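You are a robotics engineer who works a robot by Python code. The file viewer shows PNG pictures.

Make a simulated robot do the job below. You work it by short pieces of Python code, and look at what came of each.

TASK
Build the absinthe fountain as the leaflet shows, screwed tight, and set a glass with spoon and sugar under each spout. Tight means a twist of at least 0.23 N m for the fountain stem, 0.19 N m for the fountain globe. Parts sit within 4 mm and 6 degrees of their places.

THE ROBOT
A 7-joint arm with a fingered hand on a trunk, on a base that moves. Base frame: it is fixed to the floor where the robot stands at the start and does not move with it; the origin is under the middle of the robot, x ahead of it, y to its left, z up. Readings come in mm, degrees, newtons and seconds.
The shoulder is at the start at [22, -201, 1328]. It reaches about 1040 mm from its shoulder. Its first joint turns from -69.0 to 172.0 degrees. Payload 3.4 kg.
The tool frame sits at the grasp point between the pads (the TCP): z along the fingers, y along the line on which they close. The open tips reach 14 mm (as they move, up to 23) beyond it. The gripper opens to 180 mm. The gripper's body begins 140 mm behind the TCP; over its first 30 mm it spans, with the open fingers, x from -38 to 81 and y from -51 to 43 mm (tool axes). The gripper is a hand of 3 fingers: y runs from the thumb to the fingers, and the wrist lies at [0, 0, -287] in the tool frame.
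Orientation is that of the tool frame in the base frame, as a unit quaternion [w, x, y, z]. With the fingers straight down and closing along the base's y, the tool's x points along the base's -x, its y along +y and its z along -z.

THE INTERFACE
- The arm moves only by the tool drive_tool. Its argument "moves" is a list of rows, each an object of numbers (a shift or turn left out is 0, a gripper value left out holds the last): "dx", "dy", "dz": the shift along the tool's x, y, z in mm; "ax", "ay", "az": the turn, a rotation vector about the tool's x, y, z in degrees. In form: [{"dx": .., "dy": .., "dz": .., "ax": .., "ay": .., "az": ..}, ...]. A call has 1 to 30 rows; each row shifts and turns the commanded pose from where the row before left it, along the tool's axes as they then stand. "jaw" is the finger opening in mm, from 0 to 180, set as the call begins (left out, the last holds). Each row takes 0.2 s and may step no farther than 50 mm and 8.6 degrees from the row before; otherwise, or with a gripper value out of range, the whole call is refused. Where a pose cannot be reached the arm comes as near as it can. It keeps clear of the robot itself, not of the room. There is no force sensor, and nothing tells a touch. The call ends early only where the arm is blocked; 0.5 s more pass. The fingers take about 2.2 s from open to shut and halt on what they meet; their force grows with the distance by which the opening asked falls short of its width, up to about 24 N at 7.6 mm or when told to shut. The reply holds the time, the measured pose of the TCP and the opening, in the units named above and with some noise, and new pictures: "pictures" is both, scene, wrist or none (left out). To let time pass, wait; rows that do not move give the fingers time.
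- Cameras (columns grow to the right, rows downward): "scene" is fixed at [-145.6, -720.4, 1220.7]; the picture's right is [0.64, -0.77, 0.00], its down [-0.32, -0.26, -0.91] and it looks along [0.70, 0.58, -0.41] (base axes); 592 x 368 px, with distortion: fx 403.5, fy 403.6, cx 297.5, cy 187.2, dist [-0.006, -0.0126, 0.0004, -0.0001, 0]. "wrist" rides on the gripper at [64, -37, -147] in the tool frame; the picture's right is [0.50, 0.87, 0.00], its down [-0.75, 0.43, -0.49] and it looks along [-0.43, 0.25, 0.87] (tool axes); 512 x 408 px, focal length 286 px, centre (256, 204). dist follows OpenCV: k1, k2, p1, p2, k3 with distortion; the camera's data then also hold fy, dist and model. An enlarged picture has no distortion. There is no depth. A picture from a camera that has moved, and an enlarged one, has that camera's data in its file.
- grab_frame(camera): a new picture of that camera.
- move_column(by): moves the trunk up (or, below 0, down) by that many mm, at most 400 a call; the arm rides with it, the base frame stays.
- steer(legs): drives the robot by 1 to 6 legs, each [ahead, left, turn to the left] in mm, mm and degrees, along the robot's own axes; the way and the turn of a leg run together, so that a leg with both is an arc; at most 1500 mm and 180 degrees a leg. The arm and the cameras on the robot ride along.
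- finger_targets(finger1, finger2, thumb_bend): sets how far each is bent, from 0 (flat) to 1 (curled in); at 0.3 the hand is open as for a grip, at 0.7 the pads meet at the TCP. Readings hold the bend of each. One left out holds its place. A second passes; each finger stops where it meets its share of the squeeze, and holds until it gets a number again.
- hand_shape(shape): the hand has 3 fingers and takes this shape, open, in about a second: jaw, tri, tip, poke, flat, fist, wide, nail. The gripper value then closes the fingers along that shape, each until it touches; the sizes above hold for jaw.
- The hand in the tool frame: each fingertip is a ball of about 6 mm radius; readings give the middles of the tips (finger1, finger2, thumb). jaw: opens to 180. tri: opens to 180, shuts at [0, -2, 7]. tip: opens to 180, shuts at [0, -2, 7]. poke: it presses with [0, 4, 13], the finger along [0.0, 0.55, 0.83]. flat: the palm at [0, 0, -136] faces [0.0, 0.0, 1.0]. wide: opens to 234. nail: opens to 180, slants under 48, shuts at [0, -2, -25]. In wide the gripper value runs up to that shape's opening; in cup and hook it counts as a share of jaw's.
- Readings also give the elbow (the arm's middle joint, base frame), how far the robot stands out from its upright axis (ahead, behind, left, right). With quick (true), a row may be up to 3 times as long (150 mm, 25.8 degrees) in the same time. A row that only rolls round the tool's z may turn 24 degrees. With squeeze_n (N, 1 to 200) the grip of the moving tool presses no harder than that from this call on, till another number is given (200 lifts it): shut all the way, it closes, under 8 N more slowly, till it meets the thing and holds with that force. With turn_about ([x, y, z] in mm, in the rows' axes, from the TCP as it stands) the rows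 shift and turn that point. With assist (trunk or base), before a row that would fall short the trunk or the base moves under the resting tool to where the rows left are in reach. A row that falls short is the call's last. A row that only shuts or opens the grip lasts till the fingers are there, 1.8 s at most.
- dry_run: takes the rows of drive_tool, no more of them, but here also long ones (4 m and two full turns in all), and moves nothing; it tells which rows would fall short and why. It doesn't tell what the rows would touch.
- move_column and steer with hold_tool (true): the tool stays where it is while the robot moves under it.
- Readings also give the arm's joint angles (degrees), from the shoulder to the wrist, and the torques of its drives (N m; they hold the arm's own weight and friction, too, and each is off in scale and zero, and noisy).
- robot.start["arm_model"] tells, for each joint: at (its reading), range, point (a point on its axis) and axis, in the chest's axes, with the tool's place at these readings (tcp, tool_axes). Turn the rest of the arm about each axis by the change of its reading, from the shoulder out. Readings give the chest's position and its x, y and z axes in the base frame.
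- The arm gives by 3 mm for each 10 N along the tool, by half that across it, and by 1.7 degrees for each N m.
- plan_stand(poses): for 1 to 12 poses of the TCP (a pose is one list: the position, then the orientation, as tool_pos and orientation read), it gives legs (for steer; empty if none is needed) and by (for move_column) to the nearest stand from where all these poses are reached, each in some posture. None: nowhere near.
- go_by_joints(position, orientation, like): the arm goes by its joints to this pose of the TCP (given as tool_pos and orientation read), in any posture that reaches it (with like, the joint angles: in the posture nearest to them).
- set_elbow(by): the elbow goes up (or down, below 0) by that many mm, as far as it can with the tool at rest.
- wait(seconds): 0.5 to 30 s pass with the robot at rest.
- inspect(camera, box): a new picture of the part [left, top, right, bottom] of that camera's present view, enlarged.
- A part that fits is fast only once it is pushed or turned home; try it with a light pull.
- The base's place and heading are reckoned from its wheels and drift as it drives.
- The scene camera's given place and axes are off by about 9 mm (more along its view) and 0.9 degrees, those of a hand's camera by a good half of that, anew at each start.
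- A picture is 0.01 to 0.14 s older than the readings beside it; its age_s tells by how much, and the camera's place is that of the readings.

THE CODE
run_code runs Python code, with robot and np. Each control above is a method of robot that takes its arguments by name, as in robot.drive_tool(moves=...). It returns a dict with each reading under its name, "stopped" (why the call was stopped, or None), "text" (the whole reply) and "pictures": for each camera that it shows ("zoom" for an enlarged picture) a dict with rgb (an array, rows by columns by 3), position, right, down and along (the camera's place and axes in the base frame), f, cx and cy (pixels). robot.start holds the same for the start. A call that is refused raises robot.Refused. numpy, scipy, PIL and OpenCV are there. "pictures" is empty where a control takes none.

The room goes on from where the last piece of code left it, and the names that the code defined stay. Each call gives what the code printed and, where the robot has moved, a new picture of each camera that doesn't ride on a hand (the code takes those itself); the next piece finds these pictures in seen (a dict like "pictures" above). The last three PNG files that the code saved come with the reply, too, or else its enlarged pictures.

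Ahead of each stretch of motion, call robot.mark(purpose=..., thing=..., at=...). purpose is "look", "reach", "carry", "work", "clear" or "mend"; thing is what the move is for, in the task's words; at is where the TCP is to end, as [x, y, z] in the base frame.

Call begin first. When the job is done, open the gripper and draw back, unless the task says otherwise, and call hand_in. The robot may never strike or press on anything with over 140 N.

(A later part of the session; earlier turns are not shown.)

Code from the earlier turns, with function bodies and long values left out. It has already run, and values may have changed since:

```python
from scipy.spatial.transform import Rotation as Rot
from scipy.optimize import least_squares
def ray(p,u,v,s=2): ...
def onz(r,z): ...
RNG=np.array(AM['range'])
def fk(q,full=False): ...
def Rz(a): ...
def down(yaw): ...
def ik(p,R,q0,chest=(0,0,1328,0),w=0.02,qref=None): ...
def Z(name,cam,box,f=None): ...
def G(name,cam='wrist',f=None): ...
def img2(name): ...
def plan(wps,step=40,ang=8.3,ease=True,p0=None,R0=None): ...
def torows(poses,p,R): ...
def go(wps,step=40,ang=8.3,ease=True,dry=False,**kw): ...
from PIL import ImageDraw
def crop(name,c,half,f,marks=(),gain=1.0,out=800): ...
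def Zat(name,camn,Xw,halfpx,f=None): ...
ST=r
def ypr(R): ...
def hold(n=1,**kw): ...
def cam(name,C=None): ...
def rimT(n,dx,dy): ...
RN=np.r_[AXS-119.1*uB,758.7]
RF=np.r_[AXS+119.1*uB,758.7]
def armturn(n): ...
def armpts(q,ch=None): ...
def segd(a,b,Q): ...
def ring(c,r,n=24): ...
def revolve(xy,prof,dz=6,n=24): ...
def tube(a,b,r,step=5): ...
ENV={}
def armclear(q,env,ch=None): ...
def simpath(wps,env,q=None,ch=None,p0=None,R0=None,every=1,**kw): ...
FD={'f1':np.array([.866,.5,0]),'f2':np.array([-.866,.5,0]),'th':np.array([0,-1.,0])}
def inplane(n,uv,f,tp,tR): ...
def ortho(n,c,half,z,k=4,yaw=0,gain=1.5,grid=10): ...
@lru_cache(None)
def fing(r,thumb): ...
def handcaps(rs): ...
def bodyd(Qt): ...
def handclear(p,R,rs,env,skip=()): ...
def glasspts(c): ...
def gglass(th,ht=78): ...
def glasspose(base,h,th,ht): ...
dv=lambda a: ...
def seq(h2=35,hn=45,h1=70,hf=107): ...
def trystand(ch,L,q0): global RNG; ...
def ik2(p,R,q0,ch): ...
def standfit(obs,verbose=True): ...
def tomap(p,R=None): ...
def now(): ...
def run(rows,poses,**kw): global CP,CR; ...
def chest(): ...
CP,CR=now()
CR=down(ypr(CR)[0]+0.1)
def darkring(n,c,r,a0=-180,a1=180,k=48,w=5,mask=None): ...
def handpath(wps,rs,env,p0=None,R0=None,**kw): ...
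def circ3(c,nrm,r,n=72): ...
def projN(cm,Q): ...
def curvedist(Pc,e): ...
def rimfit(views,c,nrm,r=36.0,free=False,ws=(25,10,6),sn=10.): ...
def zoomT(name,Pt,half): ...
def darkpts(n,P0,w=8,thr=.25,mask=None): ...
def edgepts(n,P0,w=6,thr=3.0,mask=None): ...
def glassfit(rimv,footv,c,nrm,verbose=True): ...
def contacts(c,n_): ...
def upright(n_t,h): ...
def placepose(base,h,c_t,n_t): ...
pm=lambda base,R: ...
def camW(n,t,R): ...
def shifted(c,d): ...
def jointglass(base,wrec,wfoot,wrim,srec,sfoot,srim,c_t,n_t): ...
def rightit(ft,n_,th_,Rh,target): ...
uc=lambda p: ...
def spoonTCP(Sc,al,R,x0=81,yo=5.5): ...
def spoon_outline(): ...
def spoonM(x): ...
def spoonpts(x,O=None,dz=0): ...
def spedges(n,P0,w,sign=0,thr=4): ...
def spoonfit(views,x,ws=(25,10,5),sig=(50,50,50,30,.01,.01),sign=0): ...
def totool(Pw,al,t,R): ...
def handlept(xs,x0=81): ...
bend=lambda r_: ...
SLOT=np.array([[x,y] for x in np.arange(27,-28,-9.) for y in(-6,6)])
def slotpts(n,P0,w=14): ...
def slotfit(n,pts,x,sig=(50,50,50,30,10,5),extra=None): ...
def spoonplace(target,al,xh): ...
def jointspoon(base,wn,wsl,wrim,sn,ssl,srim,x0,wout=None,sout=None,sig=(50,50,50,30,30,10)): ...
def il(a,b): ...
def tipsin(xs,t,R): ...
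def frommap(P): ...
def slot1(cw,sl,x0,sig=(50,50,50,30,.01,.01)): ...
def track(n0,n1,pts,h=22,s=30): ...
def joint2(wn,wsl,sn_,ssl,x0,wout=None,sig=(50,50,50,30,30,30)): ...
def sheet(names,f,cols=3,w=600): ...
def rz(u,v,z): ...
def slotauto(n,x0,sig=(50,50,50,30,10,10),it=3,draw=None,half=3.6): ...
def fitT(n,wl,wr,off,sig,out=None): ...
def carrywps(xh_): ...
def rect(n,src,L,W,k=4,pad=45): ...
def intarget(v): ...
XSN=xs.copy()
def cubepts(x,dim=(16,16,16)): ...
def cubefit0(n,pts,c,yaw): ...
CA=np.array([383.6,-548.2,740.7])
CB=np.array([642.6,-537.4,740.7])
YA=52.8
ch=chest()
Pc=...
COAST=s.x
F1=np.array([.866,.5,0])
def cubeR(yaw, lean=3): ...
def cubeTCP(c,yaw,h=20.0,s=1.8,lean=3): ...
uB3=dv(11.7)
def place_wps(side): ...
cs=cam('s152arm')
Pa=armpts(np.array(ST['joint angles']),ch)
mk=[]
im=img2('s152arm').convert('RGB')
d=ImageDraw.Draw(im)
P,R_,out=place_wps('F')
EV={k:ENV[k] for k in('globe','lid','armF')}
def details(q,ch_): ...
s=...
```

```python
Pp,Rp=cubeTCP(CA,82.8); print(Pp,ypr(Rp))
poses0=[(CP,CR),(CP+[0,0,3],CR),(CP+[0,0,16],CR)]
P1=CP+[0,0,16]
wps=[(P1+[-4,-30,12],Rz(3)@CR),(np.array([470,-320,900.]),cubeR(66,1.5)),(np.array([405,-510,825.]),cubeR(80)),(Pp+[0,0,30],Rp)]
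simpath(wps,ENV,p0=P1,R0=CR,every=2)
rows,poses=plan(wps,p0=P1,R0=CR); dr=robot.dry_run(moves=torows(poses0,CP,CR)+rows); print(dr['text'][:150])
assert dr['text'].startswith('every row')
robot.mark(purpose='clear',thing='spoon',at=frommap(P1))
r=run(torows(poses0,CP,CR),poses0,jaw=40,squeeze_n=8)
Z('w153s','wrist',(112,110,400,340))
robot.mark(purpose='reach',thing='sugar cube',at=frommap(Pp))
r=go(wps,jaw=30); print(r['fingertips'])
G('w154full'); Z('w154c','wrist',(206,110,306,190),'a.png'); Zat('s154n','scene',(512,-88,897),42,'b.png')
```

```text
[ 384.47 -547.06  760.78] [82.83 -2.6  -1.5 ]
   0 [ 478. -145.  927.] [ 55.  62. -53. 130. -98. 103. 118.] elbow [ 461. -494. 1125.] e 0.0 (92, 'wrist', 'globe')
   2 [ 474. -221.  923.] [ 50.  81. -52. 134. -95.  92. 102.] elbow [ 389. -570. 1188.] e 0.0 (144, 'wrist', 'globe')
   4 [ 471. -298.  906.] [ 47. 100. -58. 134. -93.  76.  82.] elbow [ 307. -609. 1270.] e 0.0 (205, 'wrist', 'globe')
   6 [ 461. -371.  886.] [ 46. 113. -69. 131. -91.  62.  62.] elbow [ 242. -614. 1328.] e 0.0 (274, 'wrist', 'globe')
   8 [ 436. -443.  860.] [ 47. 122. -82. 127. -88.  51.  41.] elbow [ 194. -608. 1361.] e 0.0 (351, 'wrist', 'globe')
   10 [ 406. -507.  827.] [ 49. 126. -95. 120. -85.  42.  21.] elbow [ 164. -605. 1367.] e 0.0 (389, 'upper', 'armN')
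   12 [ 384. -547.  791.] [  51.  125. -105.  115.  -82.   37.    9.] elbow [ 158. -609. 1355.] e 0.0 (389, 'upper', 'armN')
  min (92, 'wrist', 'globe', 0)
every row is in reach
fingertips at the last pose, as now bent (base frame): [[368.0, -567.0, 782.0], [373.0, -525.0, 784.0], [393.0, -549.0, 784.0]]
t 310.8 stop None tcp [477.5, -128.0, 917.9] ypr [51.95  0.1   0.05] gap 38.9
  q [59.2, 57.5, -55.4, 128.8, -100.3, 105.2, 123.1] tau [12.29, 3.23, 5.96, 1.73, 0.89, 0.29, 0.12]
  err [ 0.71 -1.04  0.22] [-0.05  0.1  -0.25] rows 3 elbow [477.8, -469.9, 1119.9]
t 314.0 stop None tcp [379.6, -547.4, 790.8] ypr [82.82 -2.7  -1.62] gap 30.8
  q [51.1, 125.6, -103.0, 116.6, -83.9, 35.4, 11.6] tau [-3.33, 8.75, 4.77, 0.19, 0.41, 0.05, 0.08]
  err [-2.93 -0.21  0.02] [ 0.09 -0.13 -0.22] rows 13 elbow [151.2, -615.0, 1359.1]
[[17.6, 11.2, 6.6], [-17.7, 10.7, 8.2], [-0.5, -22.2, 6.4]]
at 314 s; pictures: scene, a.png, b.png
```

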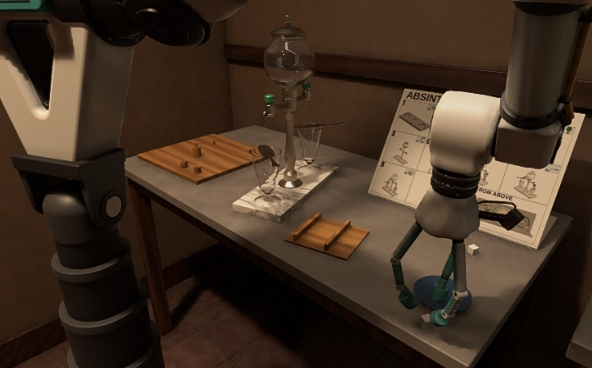

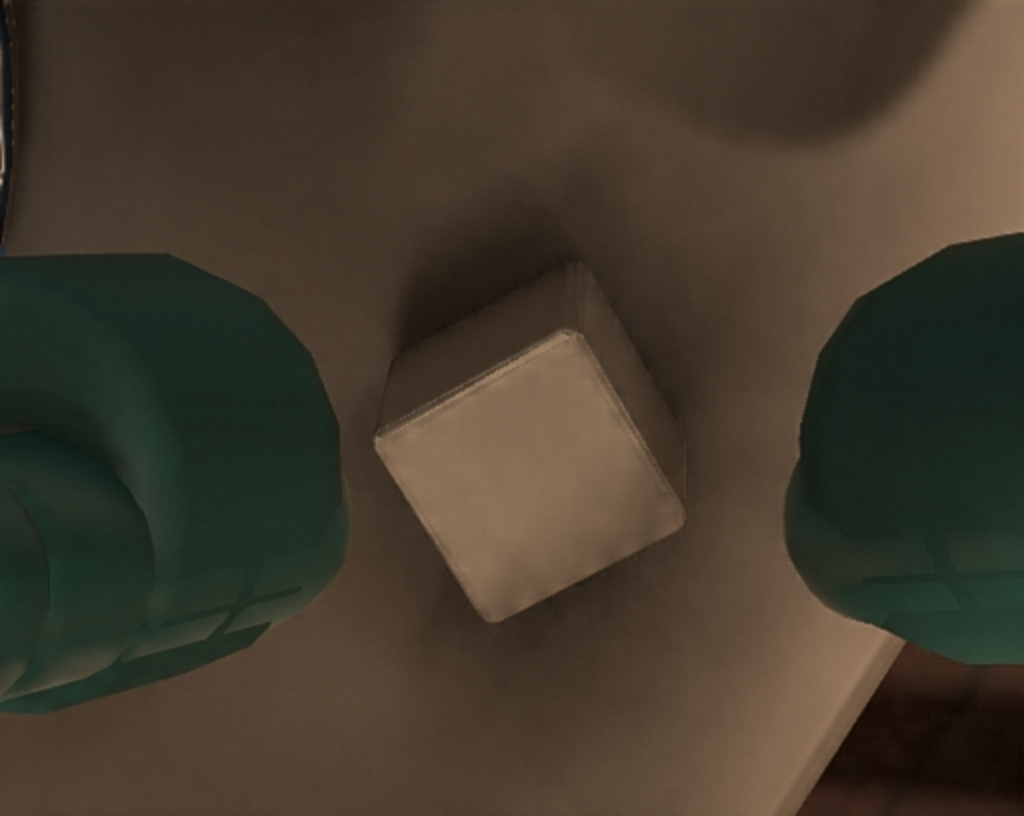

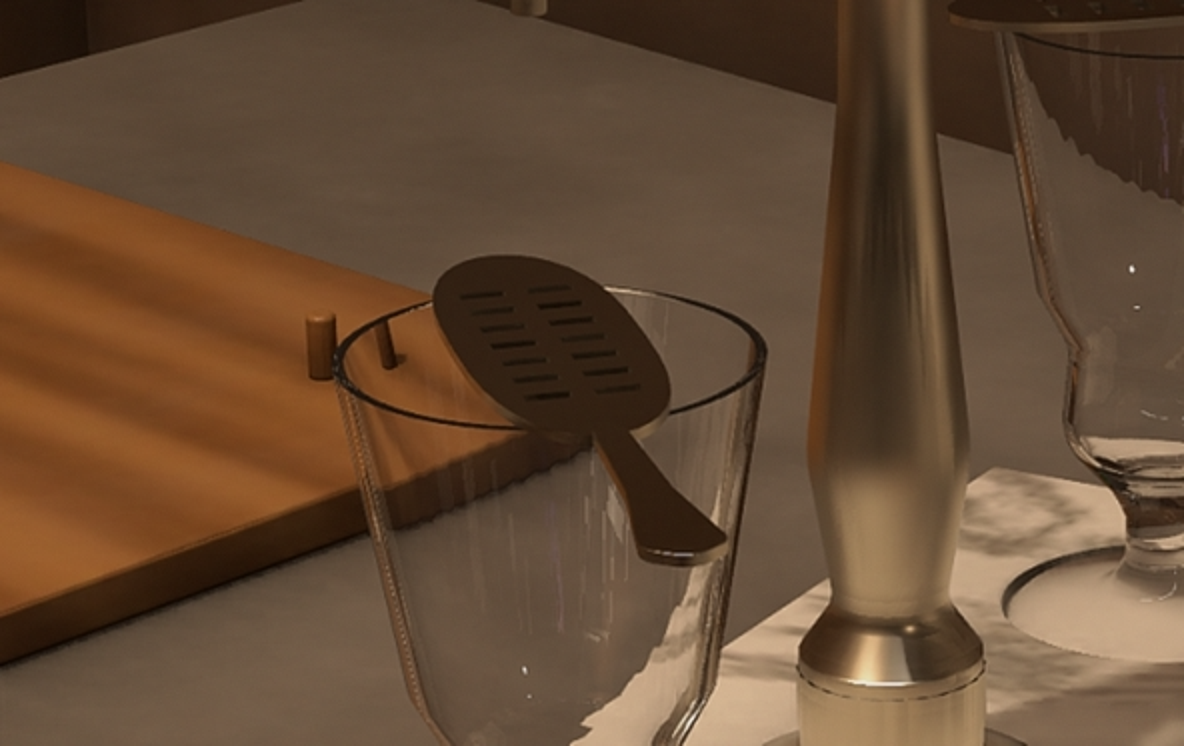

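```python
t0,R0=now()
def cubefitW(cw,pts,x0,dim=(15.5,15.5,15.5),free=(0,1,3)):
    pts=np.array(pts,float);x0=np.array(x0,float);fr=list(free)
    top=np.mean([onz(ray(cw,*p),x0[2]+dim[2]) for p in pts[:4]],0);x0[:2]=top[:2]
    def mk(y): x=x0.copy();x[fr]=y;return x
    def f(y):
        P=projN(cw,cubepts(mk(y),dim));i=np.argmin(np.linalg.norm(pts[:4,None]-P[None,4:],axis=2),1)+4
        j=np.argmin(np.linalg.norm(pts[4:,None]-P[None,:4],axis=2),1) if len(pts)>4 else np.zeros(0,int)
        return (P[np.r_[i,j]]-pts).ravel()
    s=least_squares(f,x0[fr]);x=mk(s.x);print('  cube',x.round(2),'res',np.abs(s.fun).mean().round(1));return x
cw=camW('w154c',t0,R0)
pc=[(371,438),(570,325),(691,523),(492,628),(392,357),(578,257),(688,442)]
c1=cubefitW(cw,pc,np.r_[CA,YA,0,0]); c2=cubefitW(cw,pc,np.r_[CA,YA,0,0],free=(0,1,2,3)); c3=cubefitW(cw,pc,np.r_[CA,YA,0,0],dim=(16,16,16),free=(0,1,2,3))
t=t0+(CA-c1[:3]); print(t0,t)
Zat('s154c','scene',CA+[0,0,28],30); cs=cam('s154c')
mk=[projN(cs,circ3(t+R0@(21*FD[f]+[0,0,7]),cs['along'],6,40)) for f in('f1','f2','th')]
crop('s154c',(592,373),373,'b.png',marks=mk+[projN(cs,cubepts(np.r_[CA,YA,0,0],(15.5,)*3))],out=900,gain=1.6)
```

```text
cube [ 385.72 -547.57  740.7    52.67    0.      0.  ] res 2.1
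  cube [ 385.57 -547.1   739.38   52.67    0.      0.  ] res 2.0
  cube [ 384.89 -544.83  732.98   52.67    0.      0.  ] res 2.0
[ 381.53 -547.27  790.8 ] [ 379.41 -547.9   790.8 ]
at 314 s; pictures: b.png
```

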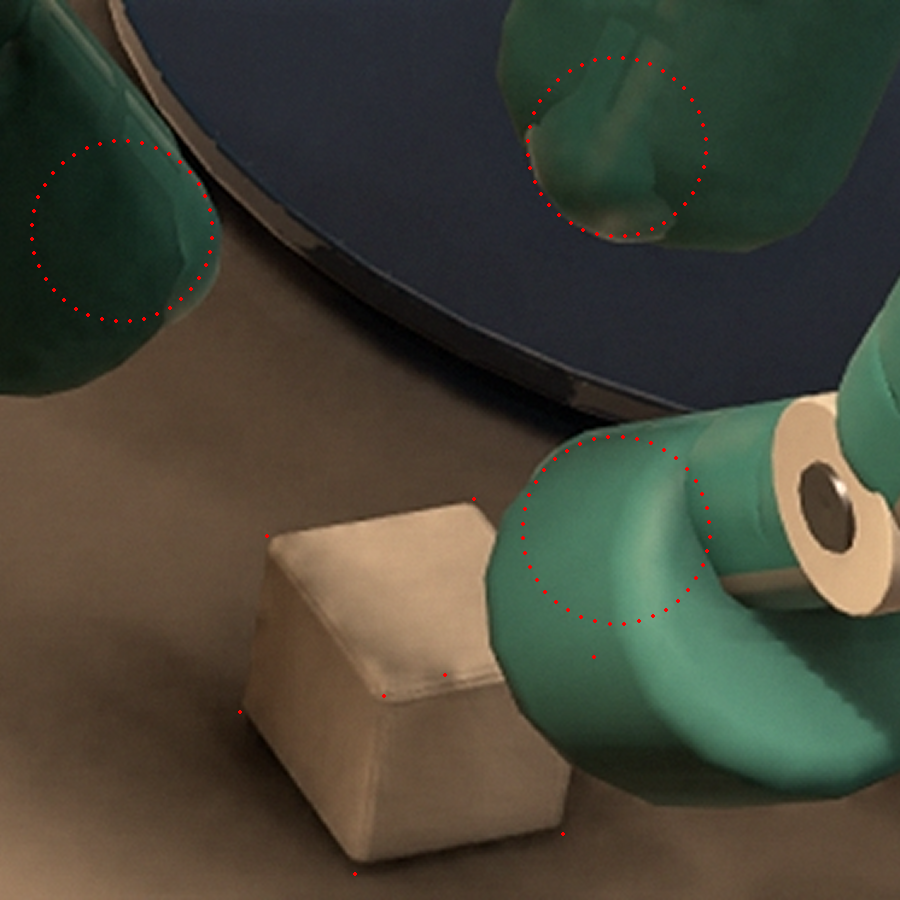

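```python
Pp,Rp=cubeTCP(CA,82.7,h=19.0,s=1.7); corr=np.array([4.4,0.7,0])
robot.mark(purpose='reach',thing='sugar cube',at=frommap(Pp+t0-t))
poses=[(Pp+corr*a+[0,0,h],Rp) for a,h in ((.6,22),(1,9),(1,2.5),(1,0))]
r=run(torows(poses,CP,CR),poses)
Z('w155c','wrist',(206,130,306,210),'a.png'); Zat('s155c','scene',CA+[0,0,14],30,'b.png')
```

```text
t 315.8 stop None tcp [385.7, -546.6, 759.7] ypr [82.81 -2.45 -1.55] gap 30.8
  q [50.7, 120.8, -105.3, 113.6, -85.7, 32.3, 14.0] tau [-2.45, 8.73, 4.23, -0.22, 0.38, 0.21, 0.15]
  err [-1.17 -0.05 -0.08] [-0.15 -0.03 -0.13] rows 4 elbow [179.0, -622.9, 1340.6]
at 316 s; pictures: scene, a.png, b.png
```

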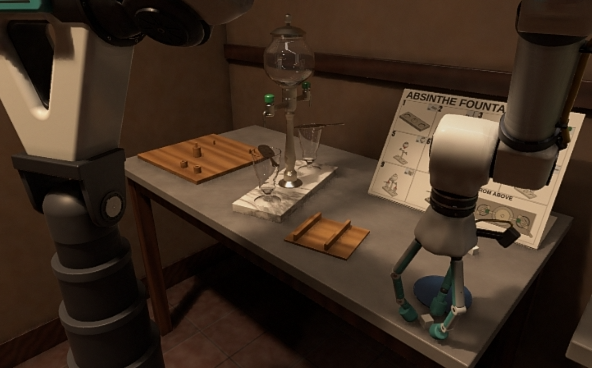

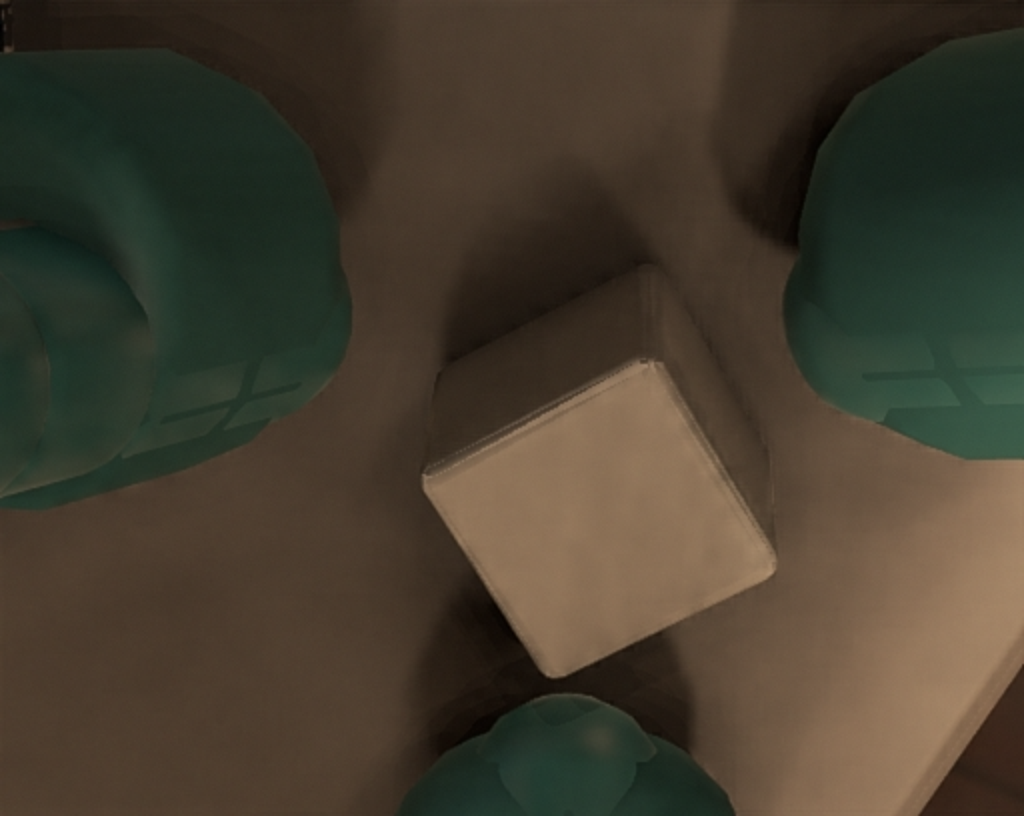

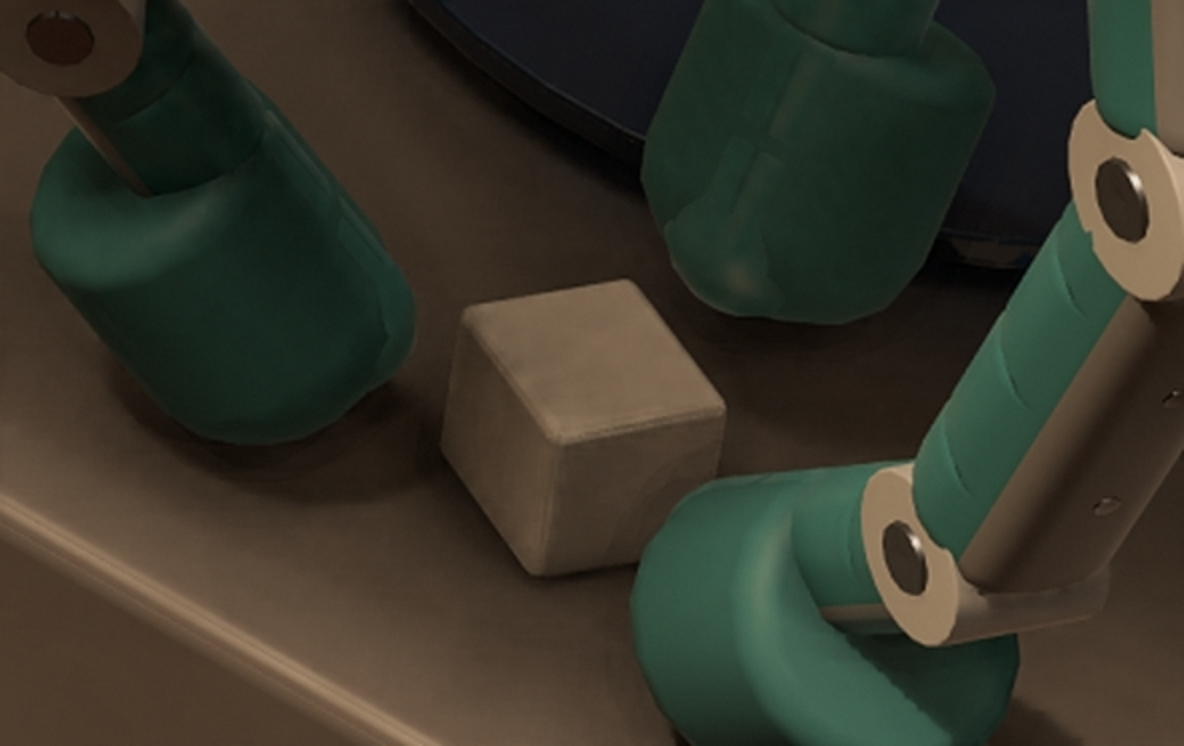

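```python
t0,R0=now();cw=camW('w155c',t0,R0)
pc=[(419,478),(650,353),(783,570),(552,684),(438,370),(648,258),(772,458)]
c1=cubefitW(cw,pc,np.r_[CA,YA,0,0]); c2=cubefitW(cw,pc,np.r_[CA,YA,0,0],free=(0,1,2,3))
t=t0+(CA-c1[:3]); print(t0,t,Pp)
for f in('f1','f2','th'): print(f,((t0+R0@(16*FD[f]+[0,0,7])-c1[:3])@Rz(c1[3])).round(1))
cs=cam('s155c')
mk=[projN(cs,circ3(t+R0@(21*FD[f]+[0,0,7]),cs['along'],6,40)) for f in('f1','f2','th')]
crop('s155c',(592,373),373,'b.png',marks=mk+[projN(cs,cubepts(np.r_[CA,YA,0,0],(15.5,)*3))],out=900,gain=1.6)
```

```text
cube [ 386.   -546.36  740.7    52.88    0.      0.  ] res 2.3
  cube [ 385.58 -545.31  738.26   52.9     0.      0.  ] res 1.7
[ 387.64 -546.5   759.7 ] [ 385.24 -548.34  759.7 ] [ 384.41 -547.14  759.78]
f1 [-14.7  -1.3  11.2]
f2 [ 9.3 12.4 12.4]
th [  9.1 -15.3  12.4]
at 316 s; pictures: b.png
```

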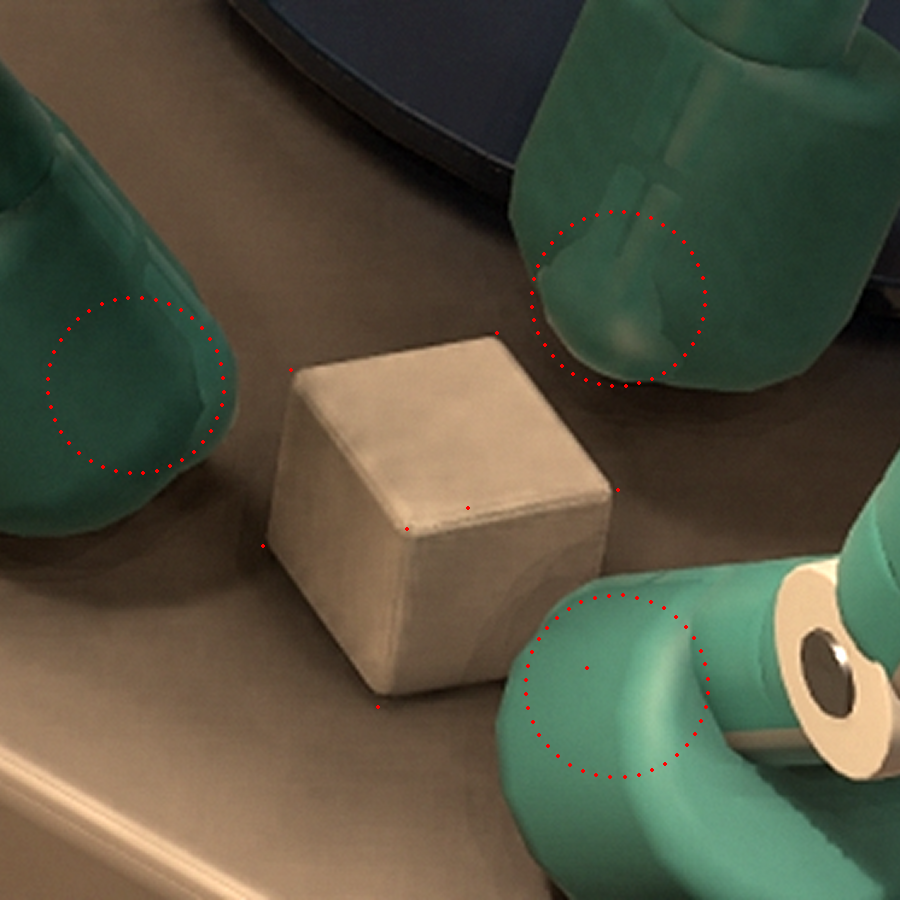

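```python
r=hold(1,jaw=0,squeeze_n=5)
Z('w156c','wrist',(206,130,306,210),'a.png'); Zat('s156c','scene',CA+[0,0,14],30,'b.png')
```

```text
t 317.4 stop None tcp [386.0, -546.2, 760.0] ypr [82.81 -2.53 -1.47] gap 17.5
  q [50.6, 120.8, -105.2, 113.7, -85.9, 32.3, 14.2] tau [-2.02, 8.93, 4.3, 0.22, 0.48, 0.08, 0.07]
  tips [[11.1, 7.4, 7.8], [-10.0, 5.7, 5.9], [-0.1, -13.9, 7.4]]
at 317 s; pictures: scene, a.png, b.png
```

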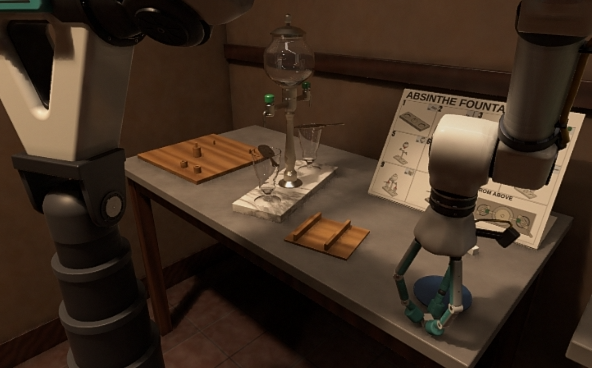

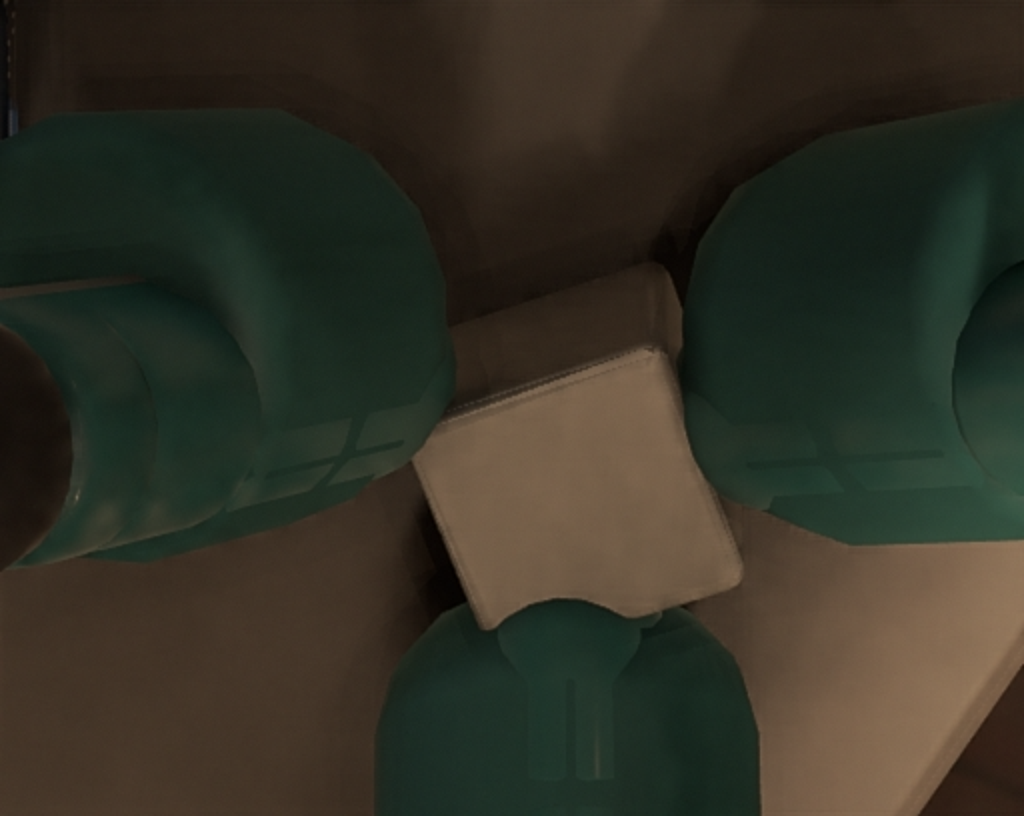

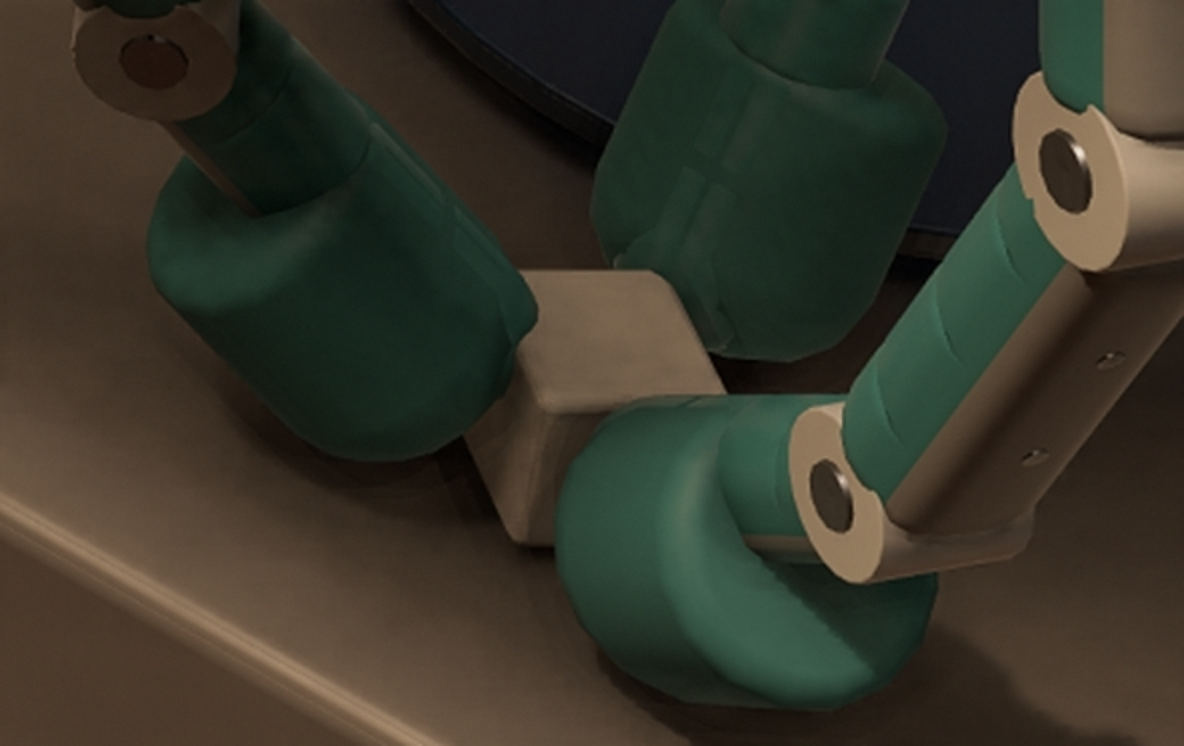

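```python
EDG=[(0,1),(1,2),(2,3),(3,0),(4,5),(5,6),(6,7),(7,4),(0,4),(1,5),(2,6),(3,7)]
def cubeedges(x,dim=(15.4,)*3,n=40,which=None):
    P=cubepts(x,dim);return [P[a]+(P[b]-P[a])*np.linspace(0,1,n)[:,None] for i,(a,b) in enumerate(EDG) if which is None or i in which]
def segdist(cm,P,pts):
    Q=projN(cm,P);D=[]
    for a,b in EDG:
        u=Q[b]-Q[a];s=np.clip((pts-Q[a])@u/(u@u),0,1);D.append(np.linalg.norm(pts-Q[a]-s[:,None]*u,axis=1))
    return np.array(D)
def cubefitE(views,x0,sig,dim=(15.3,)*3):
    """views: (camera, points on the top face's edges, points on other edges)"""
    x0=np.array(x0,float)
    def f(y):
        P=cubepts(y,dim);r=[]
        for cm,ptop,poth in views:
            if len(ptop): r.append(segdist(cm,P,np.array(ptop,float))[4:8].min(0)/3)
            if len(poth): r.append(segdist(cm,P,np.array(poth,float))[[0,1,2,3,8,9,10,11]].min(0)/3)
        return np.r_[np.concatenate(r),(y-x0)/np.array(sig)]
    s=least_squares(f,x0,loss='soft_l1');print('  cube',s.x.round(2),'res',np.median(np.abs(s.fun)).round(2));return s.x
t0,R0=now();cw=camW('w156c',t,R0);cs=cam('s156c')
wtop=[(450,417),(540,386),(630,353),(672,380),(715,490),(740,560),(725,592),(680,606),(418,470),(445,535),(475,610)]
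woth=[(470,319),(550,292),(630,266),(676,285)]
stop=[(540,271),(590,271),(640,271),(675,295),(715,375),(570,413),(610,411),(522,365),(535,395)]
soth=[(470,448),(505,520),(540,546),(545,450),(530,520)]
cx=cubefitE([(cw,wtop,woth),(cs,stop,soth)],np.r_[CA,44,0,0],(20,20,1,30,3,3))
print('in tool',((cx[:3]-t)@R0).round(2))
for v in ST['fingertips']: print(((t+R0@np.array(v)-cx[:3])@Rz(cx[3])).round(1))
crop('w156c',(570,440),260,'a.png',marks=[projN(cw,e[::3]) for e in cubeedges(cx)],out=700,gain=1.6)
crop('s156c',(600,400),220,'b.png',marks=[projN(cs,e[::3]) for e in cubeedges(cx)],out=700,gain=1.6)
```

```text
cube [ 385.17 -548.31  741.43   42.65   -0.92    1.75] res 0.52
in tool [ 0.79  0.53 18.25]
[-12.8  -1.4   9.8]
[ 4.3 10.8 12.7]
[  9.4 -10.6  11.2]
at 317 s; pictures: a.png, b.png
```

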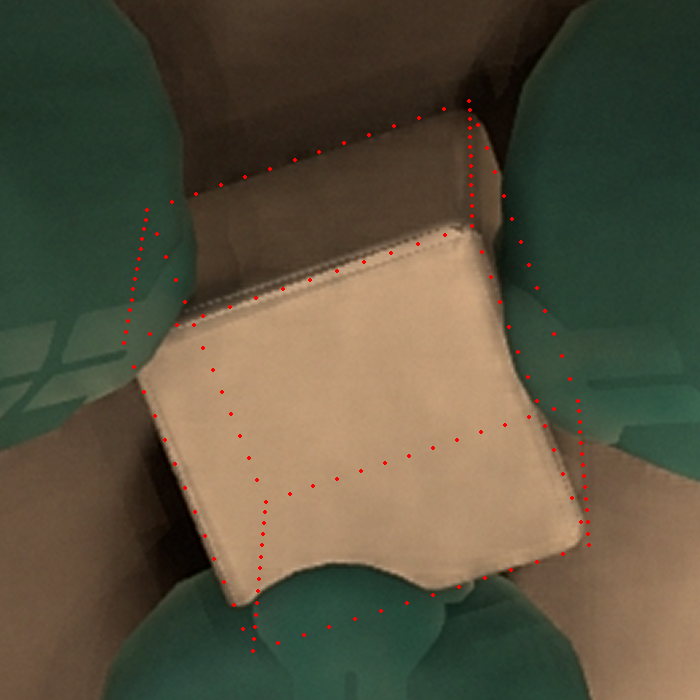

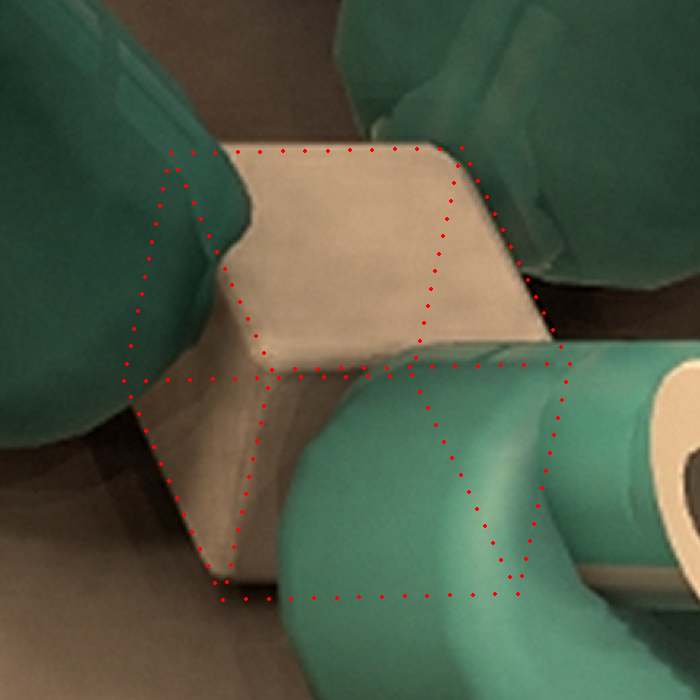

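```python
def handfor(cx,t,R,cT,yawT):
    dy=(yawT-cx[3]+45)%90-45; 
    return dy
def place_pose(cx,t,R,cT,dyaw):
    Rn=Rz(dyaw)@R; return np.array(cT,float)-Rz(dyaw)@(cx[:3]-t),Rn
cxx=cx.copy(); cxx[2]+=0.4
PN,RNr=place_pose(cxx,t,CR,np.r_[RN[:2],894.5],11.7-cx[3]); print(PN,ypr(RNr))
out=-dv(18)
wps=[(CP+[2,6,35],CR),(np.array([450,-400,870.]),Rz(-10)@CR),(np.array([462,-200,938.]),Rz(4)@RNr),(PN+out*62+[2,-22,20],RNr),(PN+out*36+[0,0,14],RNr),(PN+[0,0,9],RNr)]
simpath(wps,ENV,every=2); handpath(wps,14,ENV)
rows,poses=plan(wps)
for p,Rr in poses[-7:]: print(p.round(0),handclear(p,Rr,14,{k:ENV[k] for k in('armN','globe')}))
print(handclear(PN,RNr,14,ENV),handclear(PN,RNr,22,ENV))
print(robot.dry_run(moves=rows)['text'][:60],len(rows))
```

```text
[524.72 -66.11 912.37] [51.79 -2.6  -1.5 ]
   0 [ 390. -544.  781.] [  50.  122. -105.  114.  -83.   35.   12.] elbow [ 171. -616. 1348.] e 0.0 (394, 'upper', 'armN')
   2 [ 409. -505.  829.] [ 48. 125. -94. 121. -85.  43.  23.] elbow [ 168. -610. 1366.] e 0.0 (394, 'upper', 'armN')
   4 [ 443. -429.  859.] [ 48. 119. -81. 127. -90.  53.  46.] elbow [ 203. -616. 1347.] e 0.0 (337, 'wrist', 'globe')
   6 [ 454. -357.  890.] [ 50. 111. -71. 133. -93.  64.  66.] elbow [ 240. -620. 1317.] e 0.0 (269, 'wrist', 'globe')
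   8 [ 458. -283.  921.] [ 53.  98. -61. 137. -93.  78.  88.] elbow [ 305. -613. 1263.] e 0.0 (210, 'wrist', 'globe')
   10 [ 462. -208.  938.] [ 59.  80. -58. 137. -95.  92. 110.] elbow [ 396. -567. 1194.] e 0.0 (155, 'wrist', 'globe')
   12 [ 465. -129.  934.] [ 63.  61. -61. 133. -99. 101. 125.] elbow [ 474. -485. 1143.] e 0.0 (108, 'wrist', 'globe')
   14 [505. -70. 924.] [  65.   51.  -64.  123. -103.  102.  125.] elbow [ 507. -425. 1123.] e 0.0 (51, 'wrist', 'globe')
   15 [525. -66. 921.] [  65.   50.  -64.  119. -103.  102.  122.] elbow [ 509. -422. 1123.] e 0.0 (30, 'wrist', 'globe')
  min (30, 'wrist', 'globe', 15)
  hand min (np.float64(14.6), 'thd', 'armN') 14 16 last (np.float64(15.1), 'thm', 'armN')
[ 460. -246.  933.] (np.float64(131.4), 'f2p', 'armN')
[ 462. -208.  938.] (np.float64(98.0), 'f2p', 'armN')
[ 463. -168.  937.] (np.float64(67.2), 'f2m', 'armN')
[ 465. -129.  934.] (np.float64(45.2), 'f2m', 'armN')
[474. -93. 930.] (np.float64(36.0), 'f2m', 'armN')
[505. -70. 924.] (np.float64(14.6), 'thd', 'armN')
[525. -66. 921.] (np.float64(15.1), 'thm', 'armN')
(np.float64(15.8), 'thp', 'armN') (np.float64(13.0), 'f1d', 'G2')
every row is in reach
fingertips at the last pose, as now be 16
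at 317 s; pictures: scene
```

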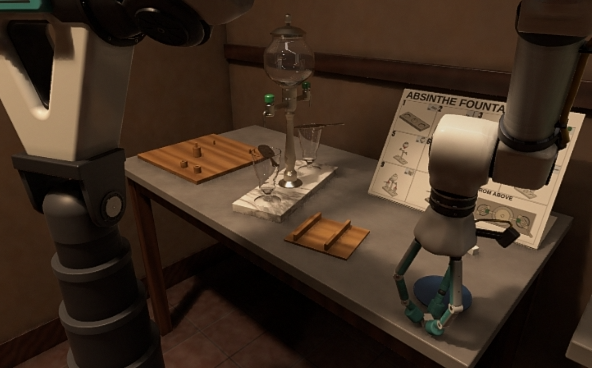

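```python
out=-dv(19)
E1=PN+out*64+[0,-18,17]
wps=[(CP+[2,6,35],CR),(np.array([448,-400,868.]),Rz(-10)@CR),(np.array([460,-200,934.]),Rz(4)@RNr),(E1,RNr)]
rows,poses=plan(wps,ease=False)
p1=[(CP+[0,1,9],CR)]+poses+[(PN+out*50+[0,-2,13],RNr),(PN+out*28+[0,0,10],RNr),(PN+out*9+[0,0,8.5],RNr),(PN+[0,0,8],RNr)]
rows=torows(p1,CP,CR); print([round(np.linalg.norm([r['dx'],r['dy'],r['dz']])) for r in rows])
for p,Rr in p1[-6:]: print(p.round(0),handclear(p,Rr,14,{k:ENV[k] for k in('armN','globe')}))
robot.mark(purpose='carry',thing='sugar cube',at=frommap(PN))
r=run(rows,p1); print(r['fingertips'])
G('w157full',f='c.png'); Z('w157c','wrist',(176,105,336,232),'a.png'); Zat('s157c','scene',np.r_[RN[:2],905],26,'b.png')
```

```text
[9, 29, 32, 41, 46, 43, 39, 40, 40, 40, 39, 38, 39, 40, 25, 23, 19, 9]
[ 463. -145.  933.] (np.float64(53.8), 'f2m', 'armN')
[ 464. -105.  929.] (np.float64(44.0), 'f2m', 'armN')
[477. -84. 925.] (np.float64(34.0), 'thm', 'armN')
[498. -75. 922.] (np.float64(19.2), 'thm', 'armN')
[516. -69. 921.] (np.float64(17.2), 'thm', 'armN')
[525. -66. 920.] (np.float64(15.5), 'thm', 'armN')
t 322.0 stop None tcp [522.2, -65.3, 918.8] ypr [51.89 -2.74 -1.71] gap 17.6
  q [68.1, 49.2, -64.1, 120.1, -103.6, 102.6, 123.9] tau [14.15, 1.5, 6.4, 2.06, 0.73, 0.25, 0.14]
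  err [ 1.13  0.42 -1.57] [-0.02 -0.25 -0.11] rows 18 elbow [514.0, -416.7, 1133.0]
[[11.0, 5.9, 6.0], [-10.0, 4.4, 5.9], [0.6, -13.9, 6.3]]
at 322 s; pictures: scene, c.png, a.png, b.png
```

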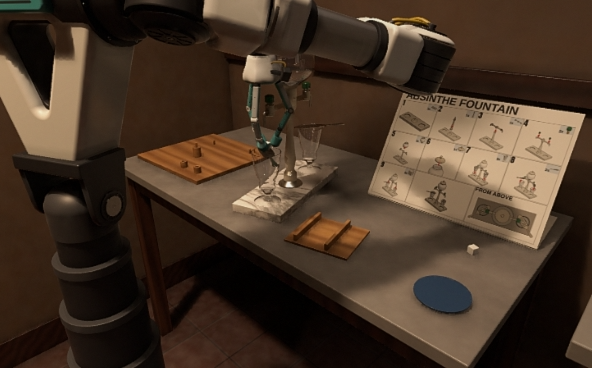

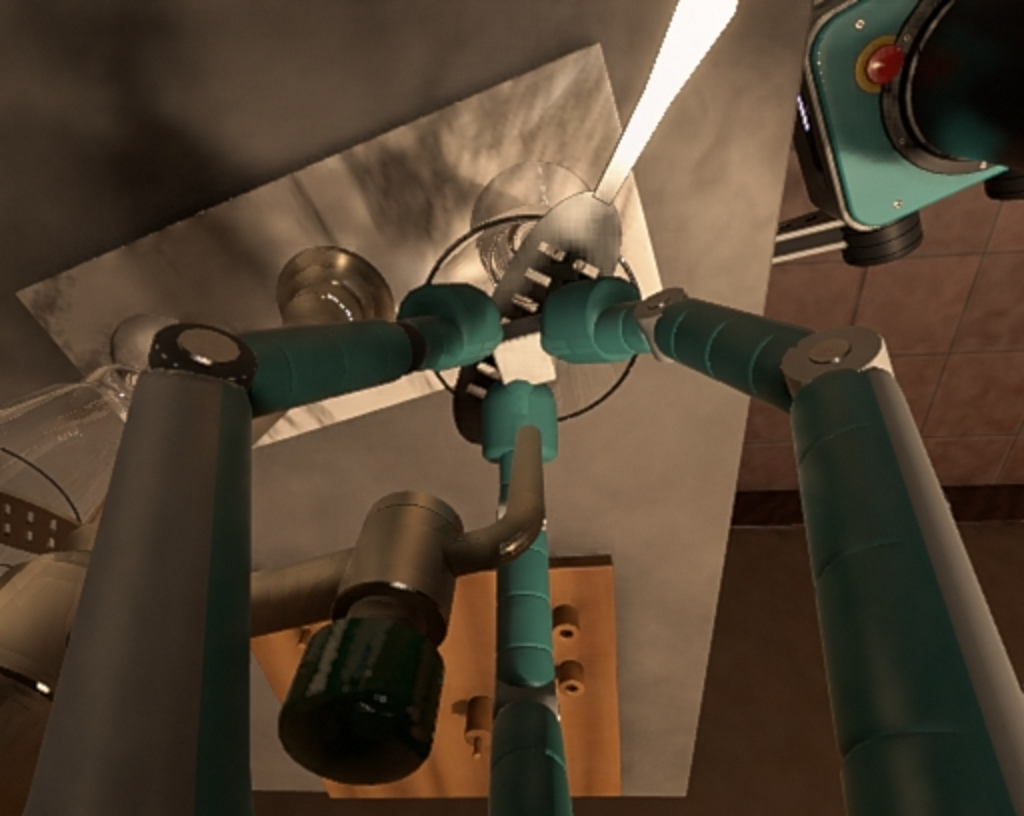

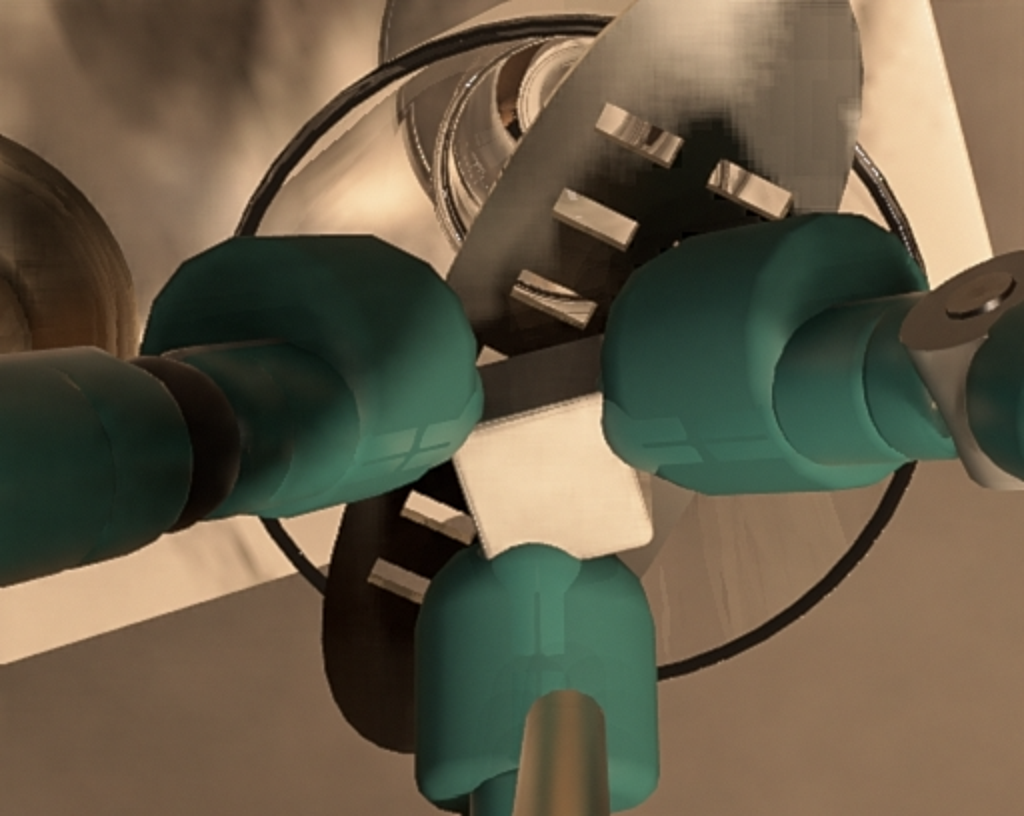

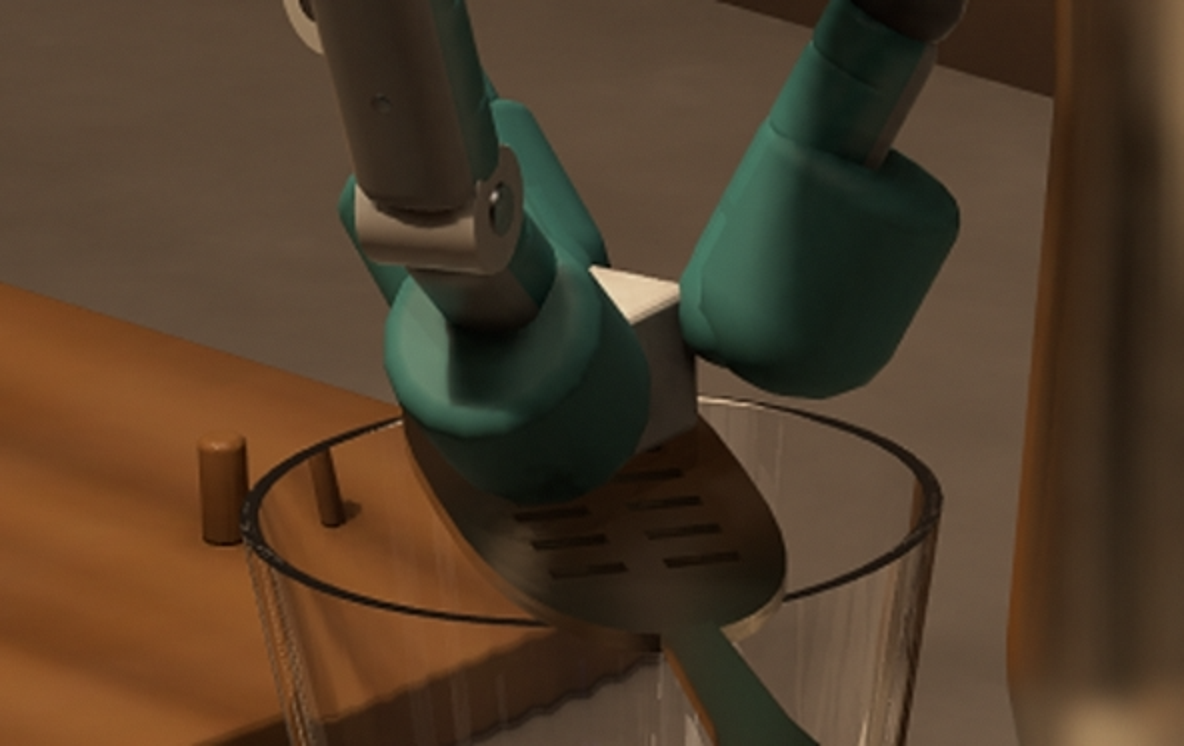

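```python
def jointcube(base,wn,sn_,wrim,srim,wsl,xsp,wtop,woth,stop,soth,c0,ssl=None,dim=(15.3,)*3,sigc=(20,20,20,30,6,6)):
    t,R=now();rc=np.r_[base[:2],891.7];c0=np.array(c0,float);A=lambda p:np.array(p,float)
    def f(y):
        cw=camW(wn,t+y[6:9],R);cs=shifted(cam(sn_),y[9:12]);P=cubepts(y[:6],dim);r=[];sp=np.r_[xsp[:2]+y[12:14],xsp[2],xsp[3]+y[14],0,0]
        for cm,rim,sl_,pt,po in((cw,wrim,wsl,wtop,woth),(cs,srim,ssl,stop,soth)):
            r.append(curvedist(projN(cm,circ3(rc,[0,0,1],36,360)),A(rim))/2/np.sqrt(max(1,len(rim)/10)))
            if sl_ is not None: d=(projN(cm,spoonpts(sp,SLOT))-sl_).ravel();r.append(d[np.isfinite(d)]/3)
            if len(pt): r.append(segdist(cm,P,A(pt))[4:8].min(0)/2.5)
            if len(po): r.append(segdist(cm,P,A(po))[[0,1,2,3,8,9,10,11]].min(0)/2.5)
        return np.r_[np.concatenate(r),(y[:6]-c0)/np.array(sigc),y[6:9]/2,y[9:12]/1.0,y[12:15]/2]
    s=least_squares(f,np.r_[c0,np.zeros(9)],loss='soft_l1',max_nfev=100);y=s.x
    print('  cube-target',(y[:3]-np.r_[base[:2],894.3]).round(2),'ypr',y[3:6].round(2),'hand',y[6:9].round(1),'scene',y[9:12].round(1),'spoon',(xsp[:2]+y[12:14]-base[:2]).round(1),(xsp[3]+y[14]).round(1),'med',np.median(np.abs(s.fun)).round(2))
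    cw=camW(wn,t+y[6:9],R);cs=shifted(cam(sn_),y[9:12]);sp=np.r_[xsp[:2]+y[12:14],xsp[2],xsp[3]+y[14],0,0]
    for n,cm,fn in((wn,cw,'a.png'),(sn_,cs,'b.png')):
        crop(n,projN(cm,y[None,:3])[0],380,fn,marks=[projN(cm,e[::4]) for e in cubeedges(y[:6],dim)]+[projN(cm,circ3(rc,[0,0,1],36,90)),projN(cm,spoonpts(sp)),projN(cm,spoonpts(sp,SLOT))],out=900,gain=1.4)
    return y[:6],t+y[6:9],R
N_=(np.nan,np.nan)
wl=np.array([(639,135),(595,219),(553,299),N_,N_,(438,518),(403,581)],float);wr=np.array([(750,190)]+[N_]*6,float)
wrim=[(610,22),(560,22),(500,33),(440,52),(380,80),(320,125),(275,175),(245,230),(270,525),(295,558),(320,585),(660,672),(720,652),(780,622),(840,575),(880,525),(905,475),(915,255),(890,200),(860,155)]
srimC=[(400,423),(350,438),(300,461),(262,492),(250,522),(270,557),(320,586),(400,611),(480,621),(540,623),(790,597),(850,576),(905,545),(935,505),(920,465),(870,434),(800,412),(720,400)]
sl_=np.array([(588,571),(569,543),(551,514)]+[N_]*4,float);sr_=np.array([(700,560),(683,531),(665,503),(646,474)]+[N_]*3,float)
XSN[2]=894.2
cx,t,R=jointcube(RN,'w157c','s157c',wrim,srimC,il(wr,wl),XSN,[(490,421),(540,407),(590,395),(458,470),(470,510),(482,548),(600,555),(640,547),(642,490),(650,525)],[(490,365),(540,351),(595,337)],[(595,266),(640,275),(675,283),(640,318),(675,303)],[(696,360),(697,400),(690,425),(650,445)],np.r_[RN[:2],902,11.7,0,0],ssl=il(sl_,sr_))
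print(t,CP,'in tool',((cx[:3]-t)@R).round(1))
```

```text
cube-target [1.44 0.66 5.04] ypr [ 7.93 -0.31  2.72] hand [ 0.2 -0.7 -0.8] scene [-0.  0.  1.] spoon [0.5 0.5] 235.3 med 0.35
[526.   -66.39 917.96] [524.72 -66.11 920.37] in tool [ 0.   1.1 18.6]
at 322 s; pictures: a.png, b.png
```

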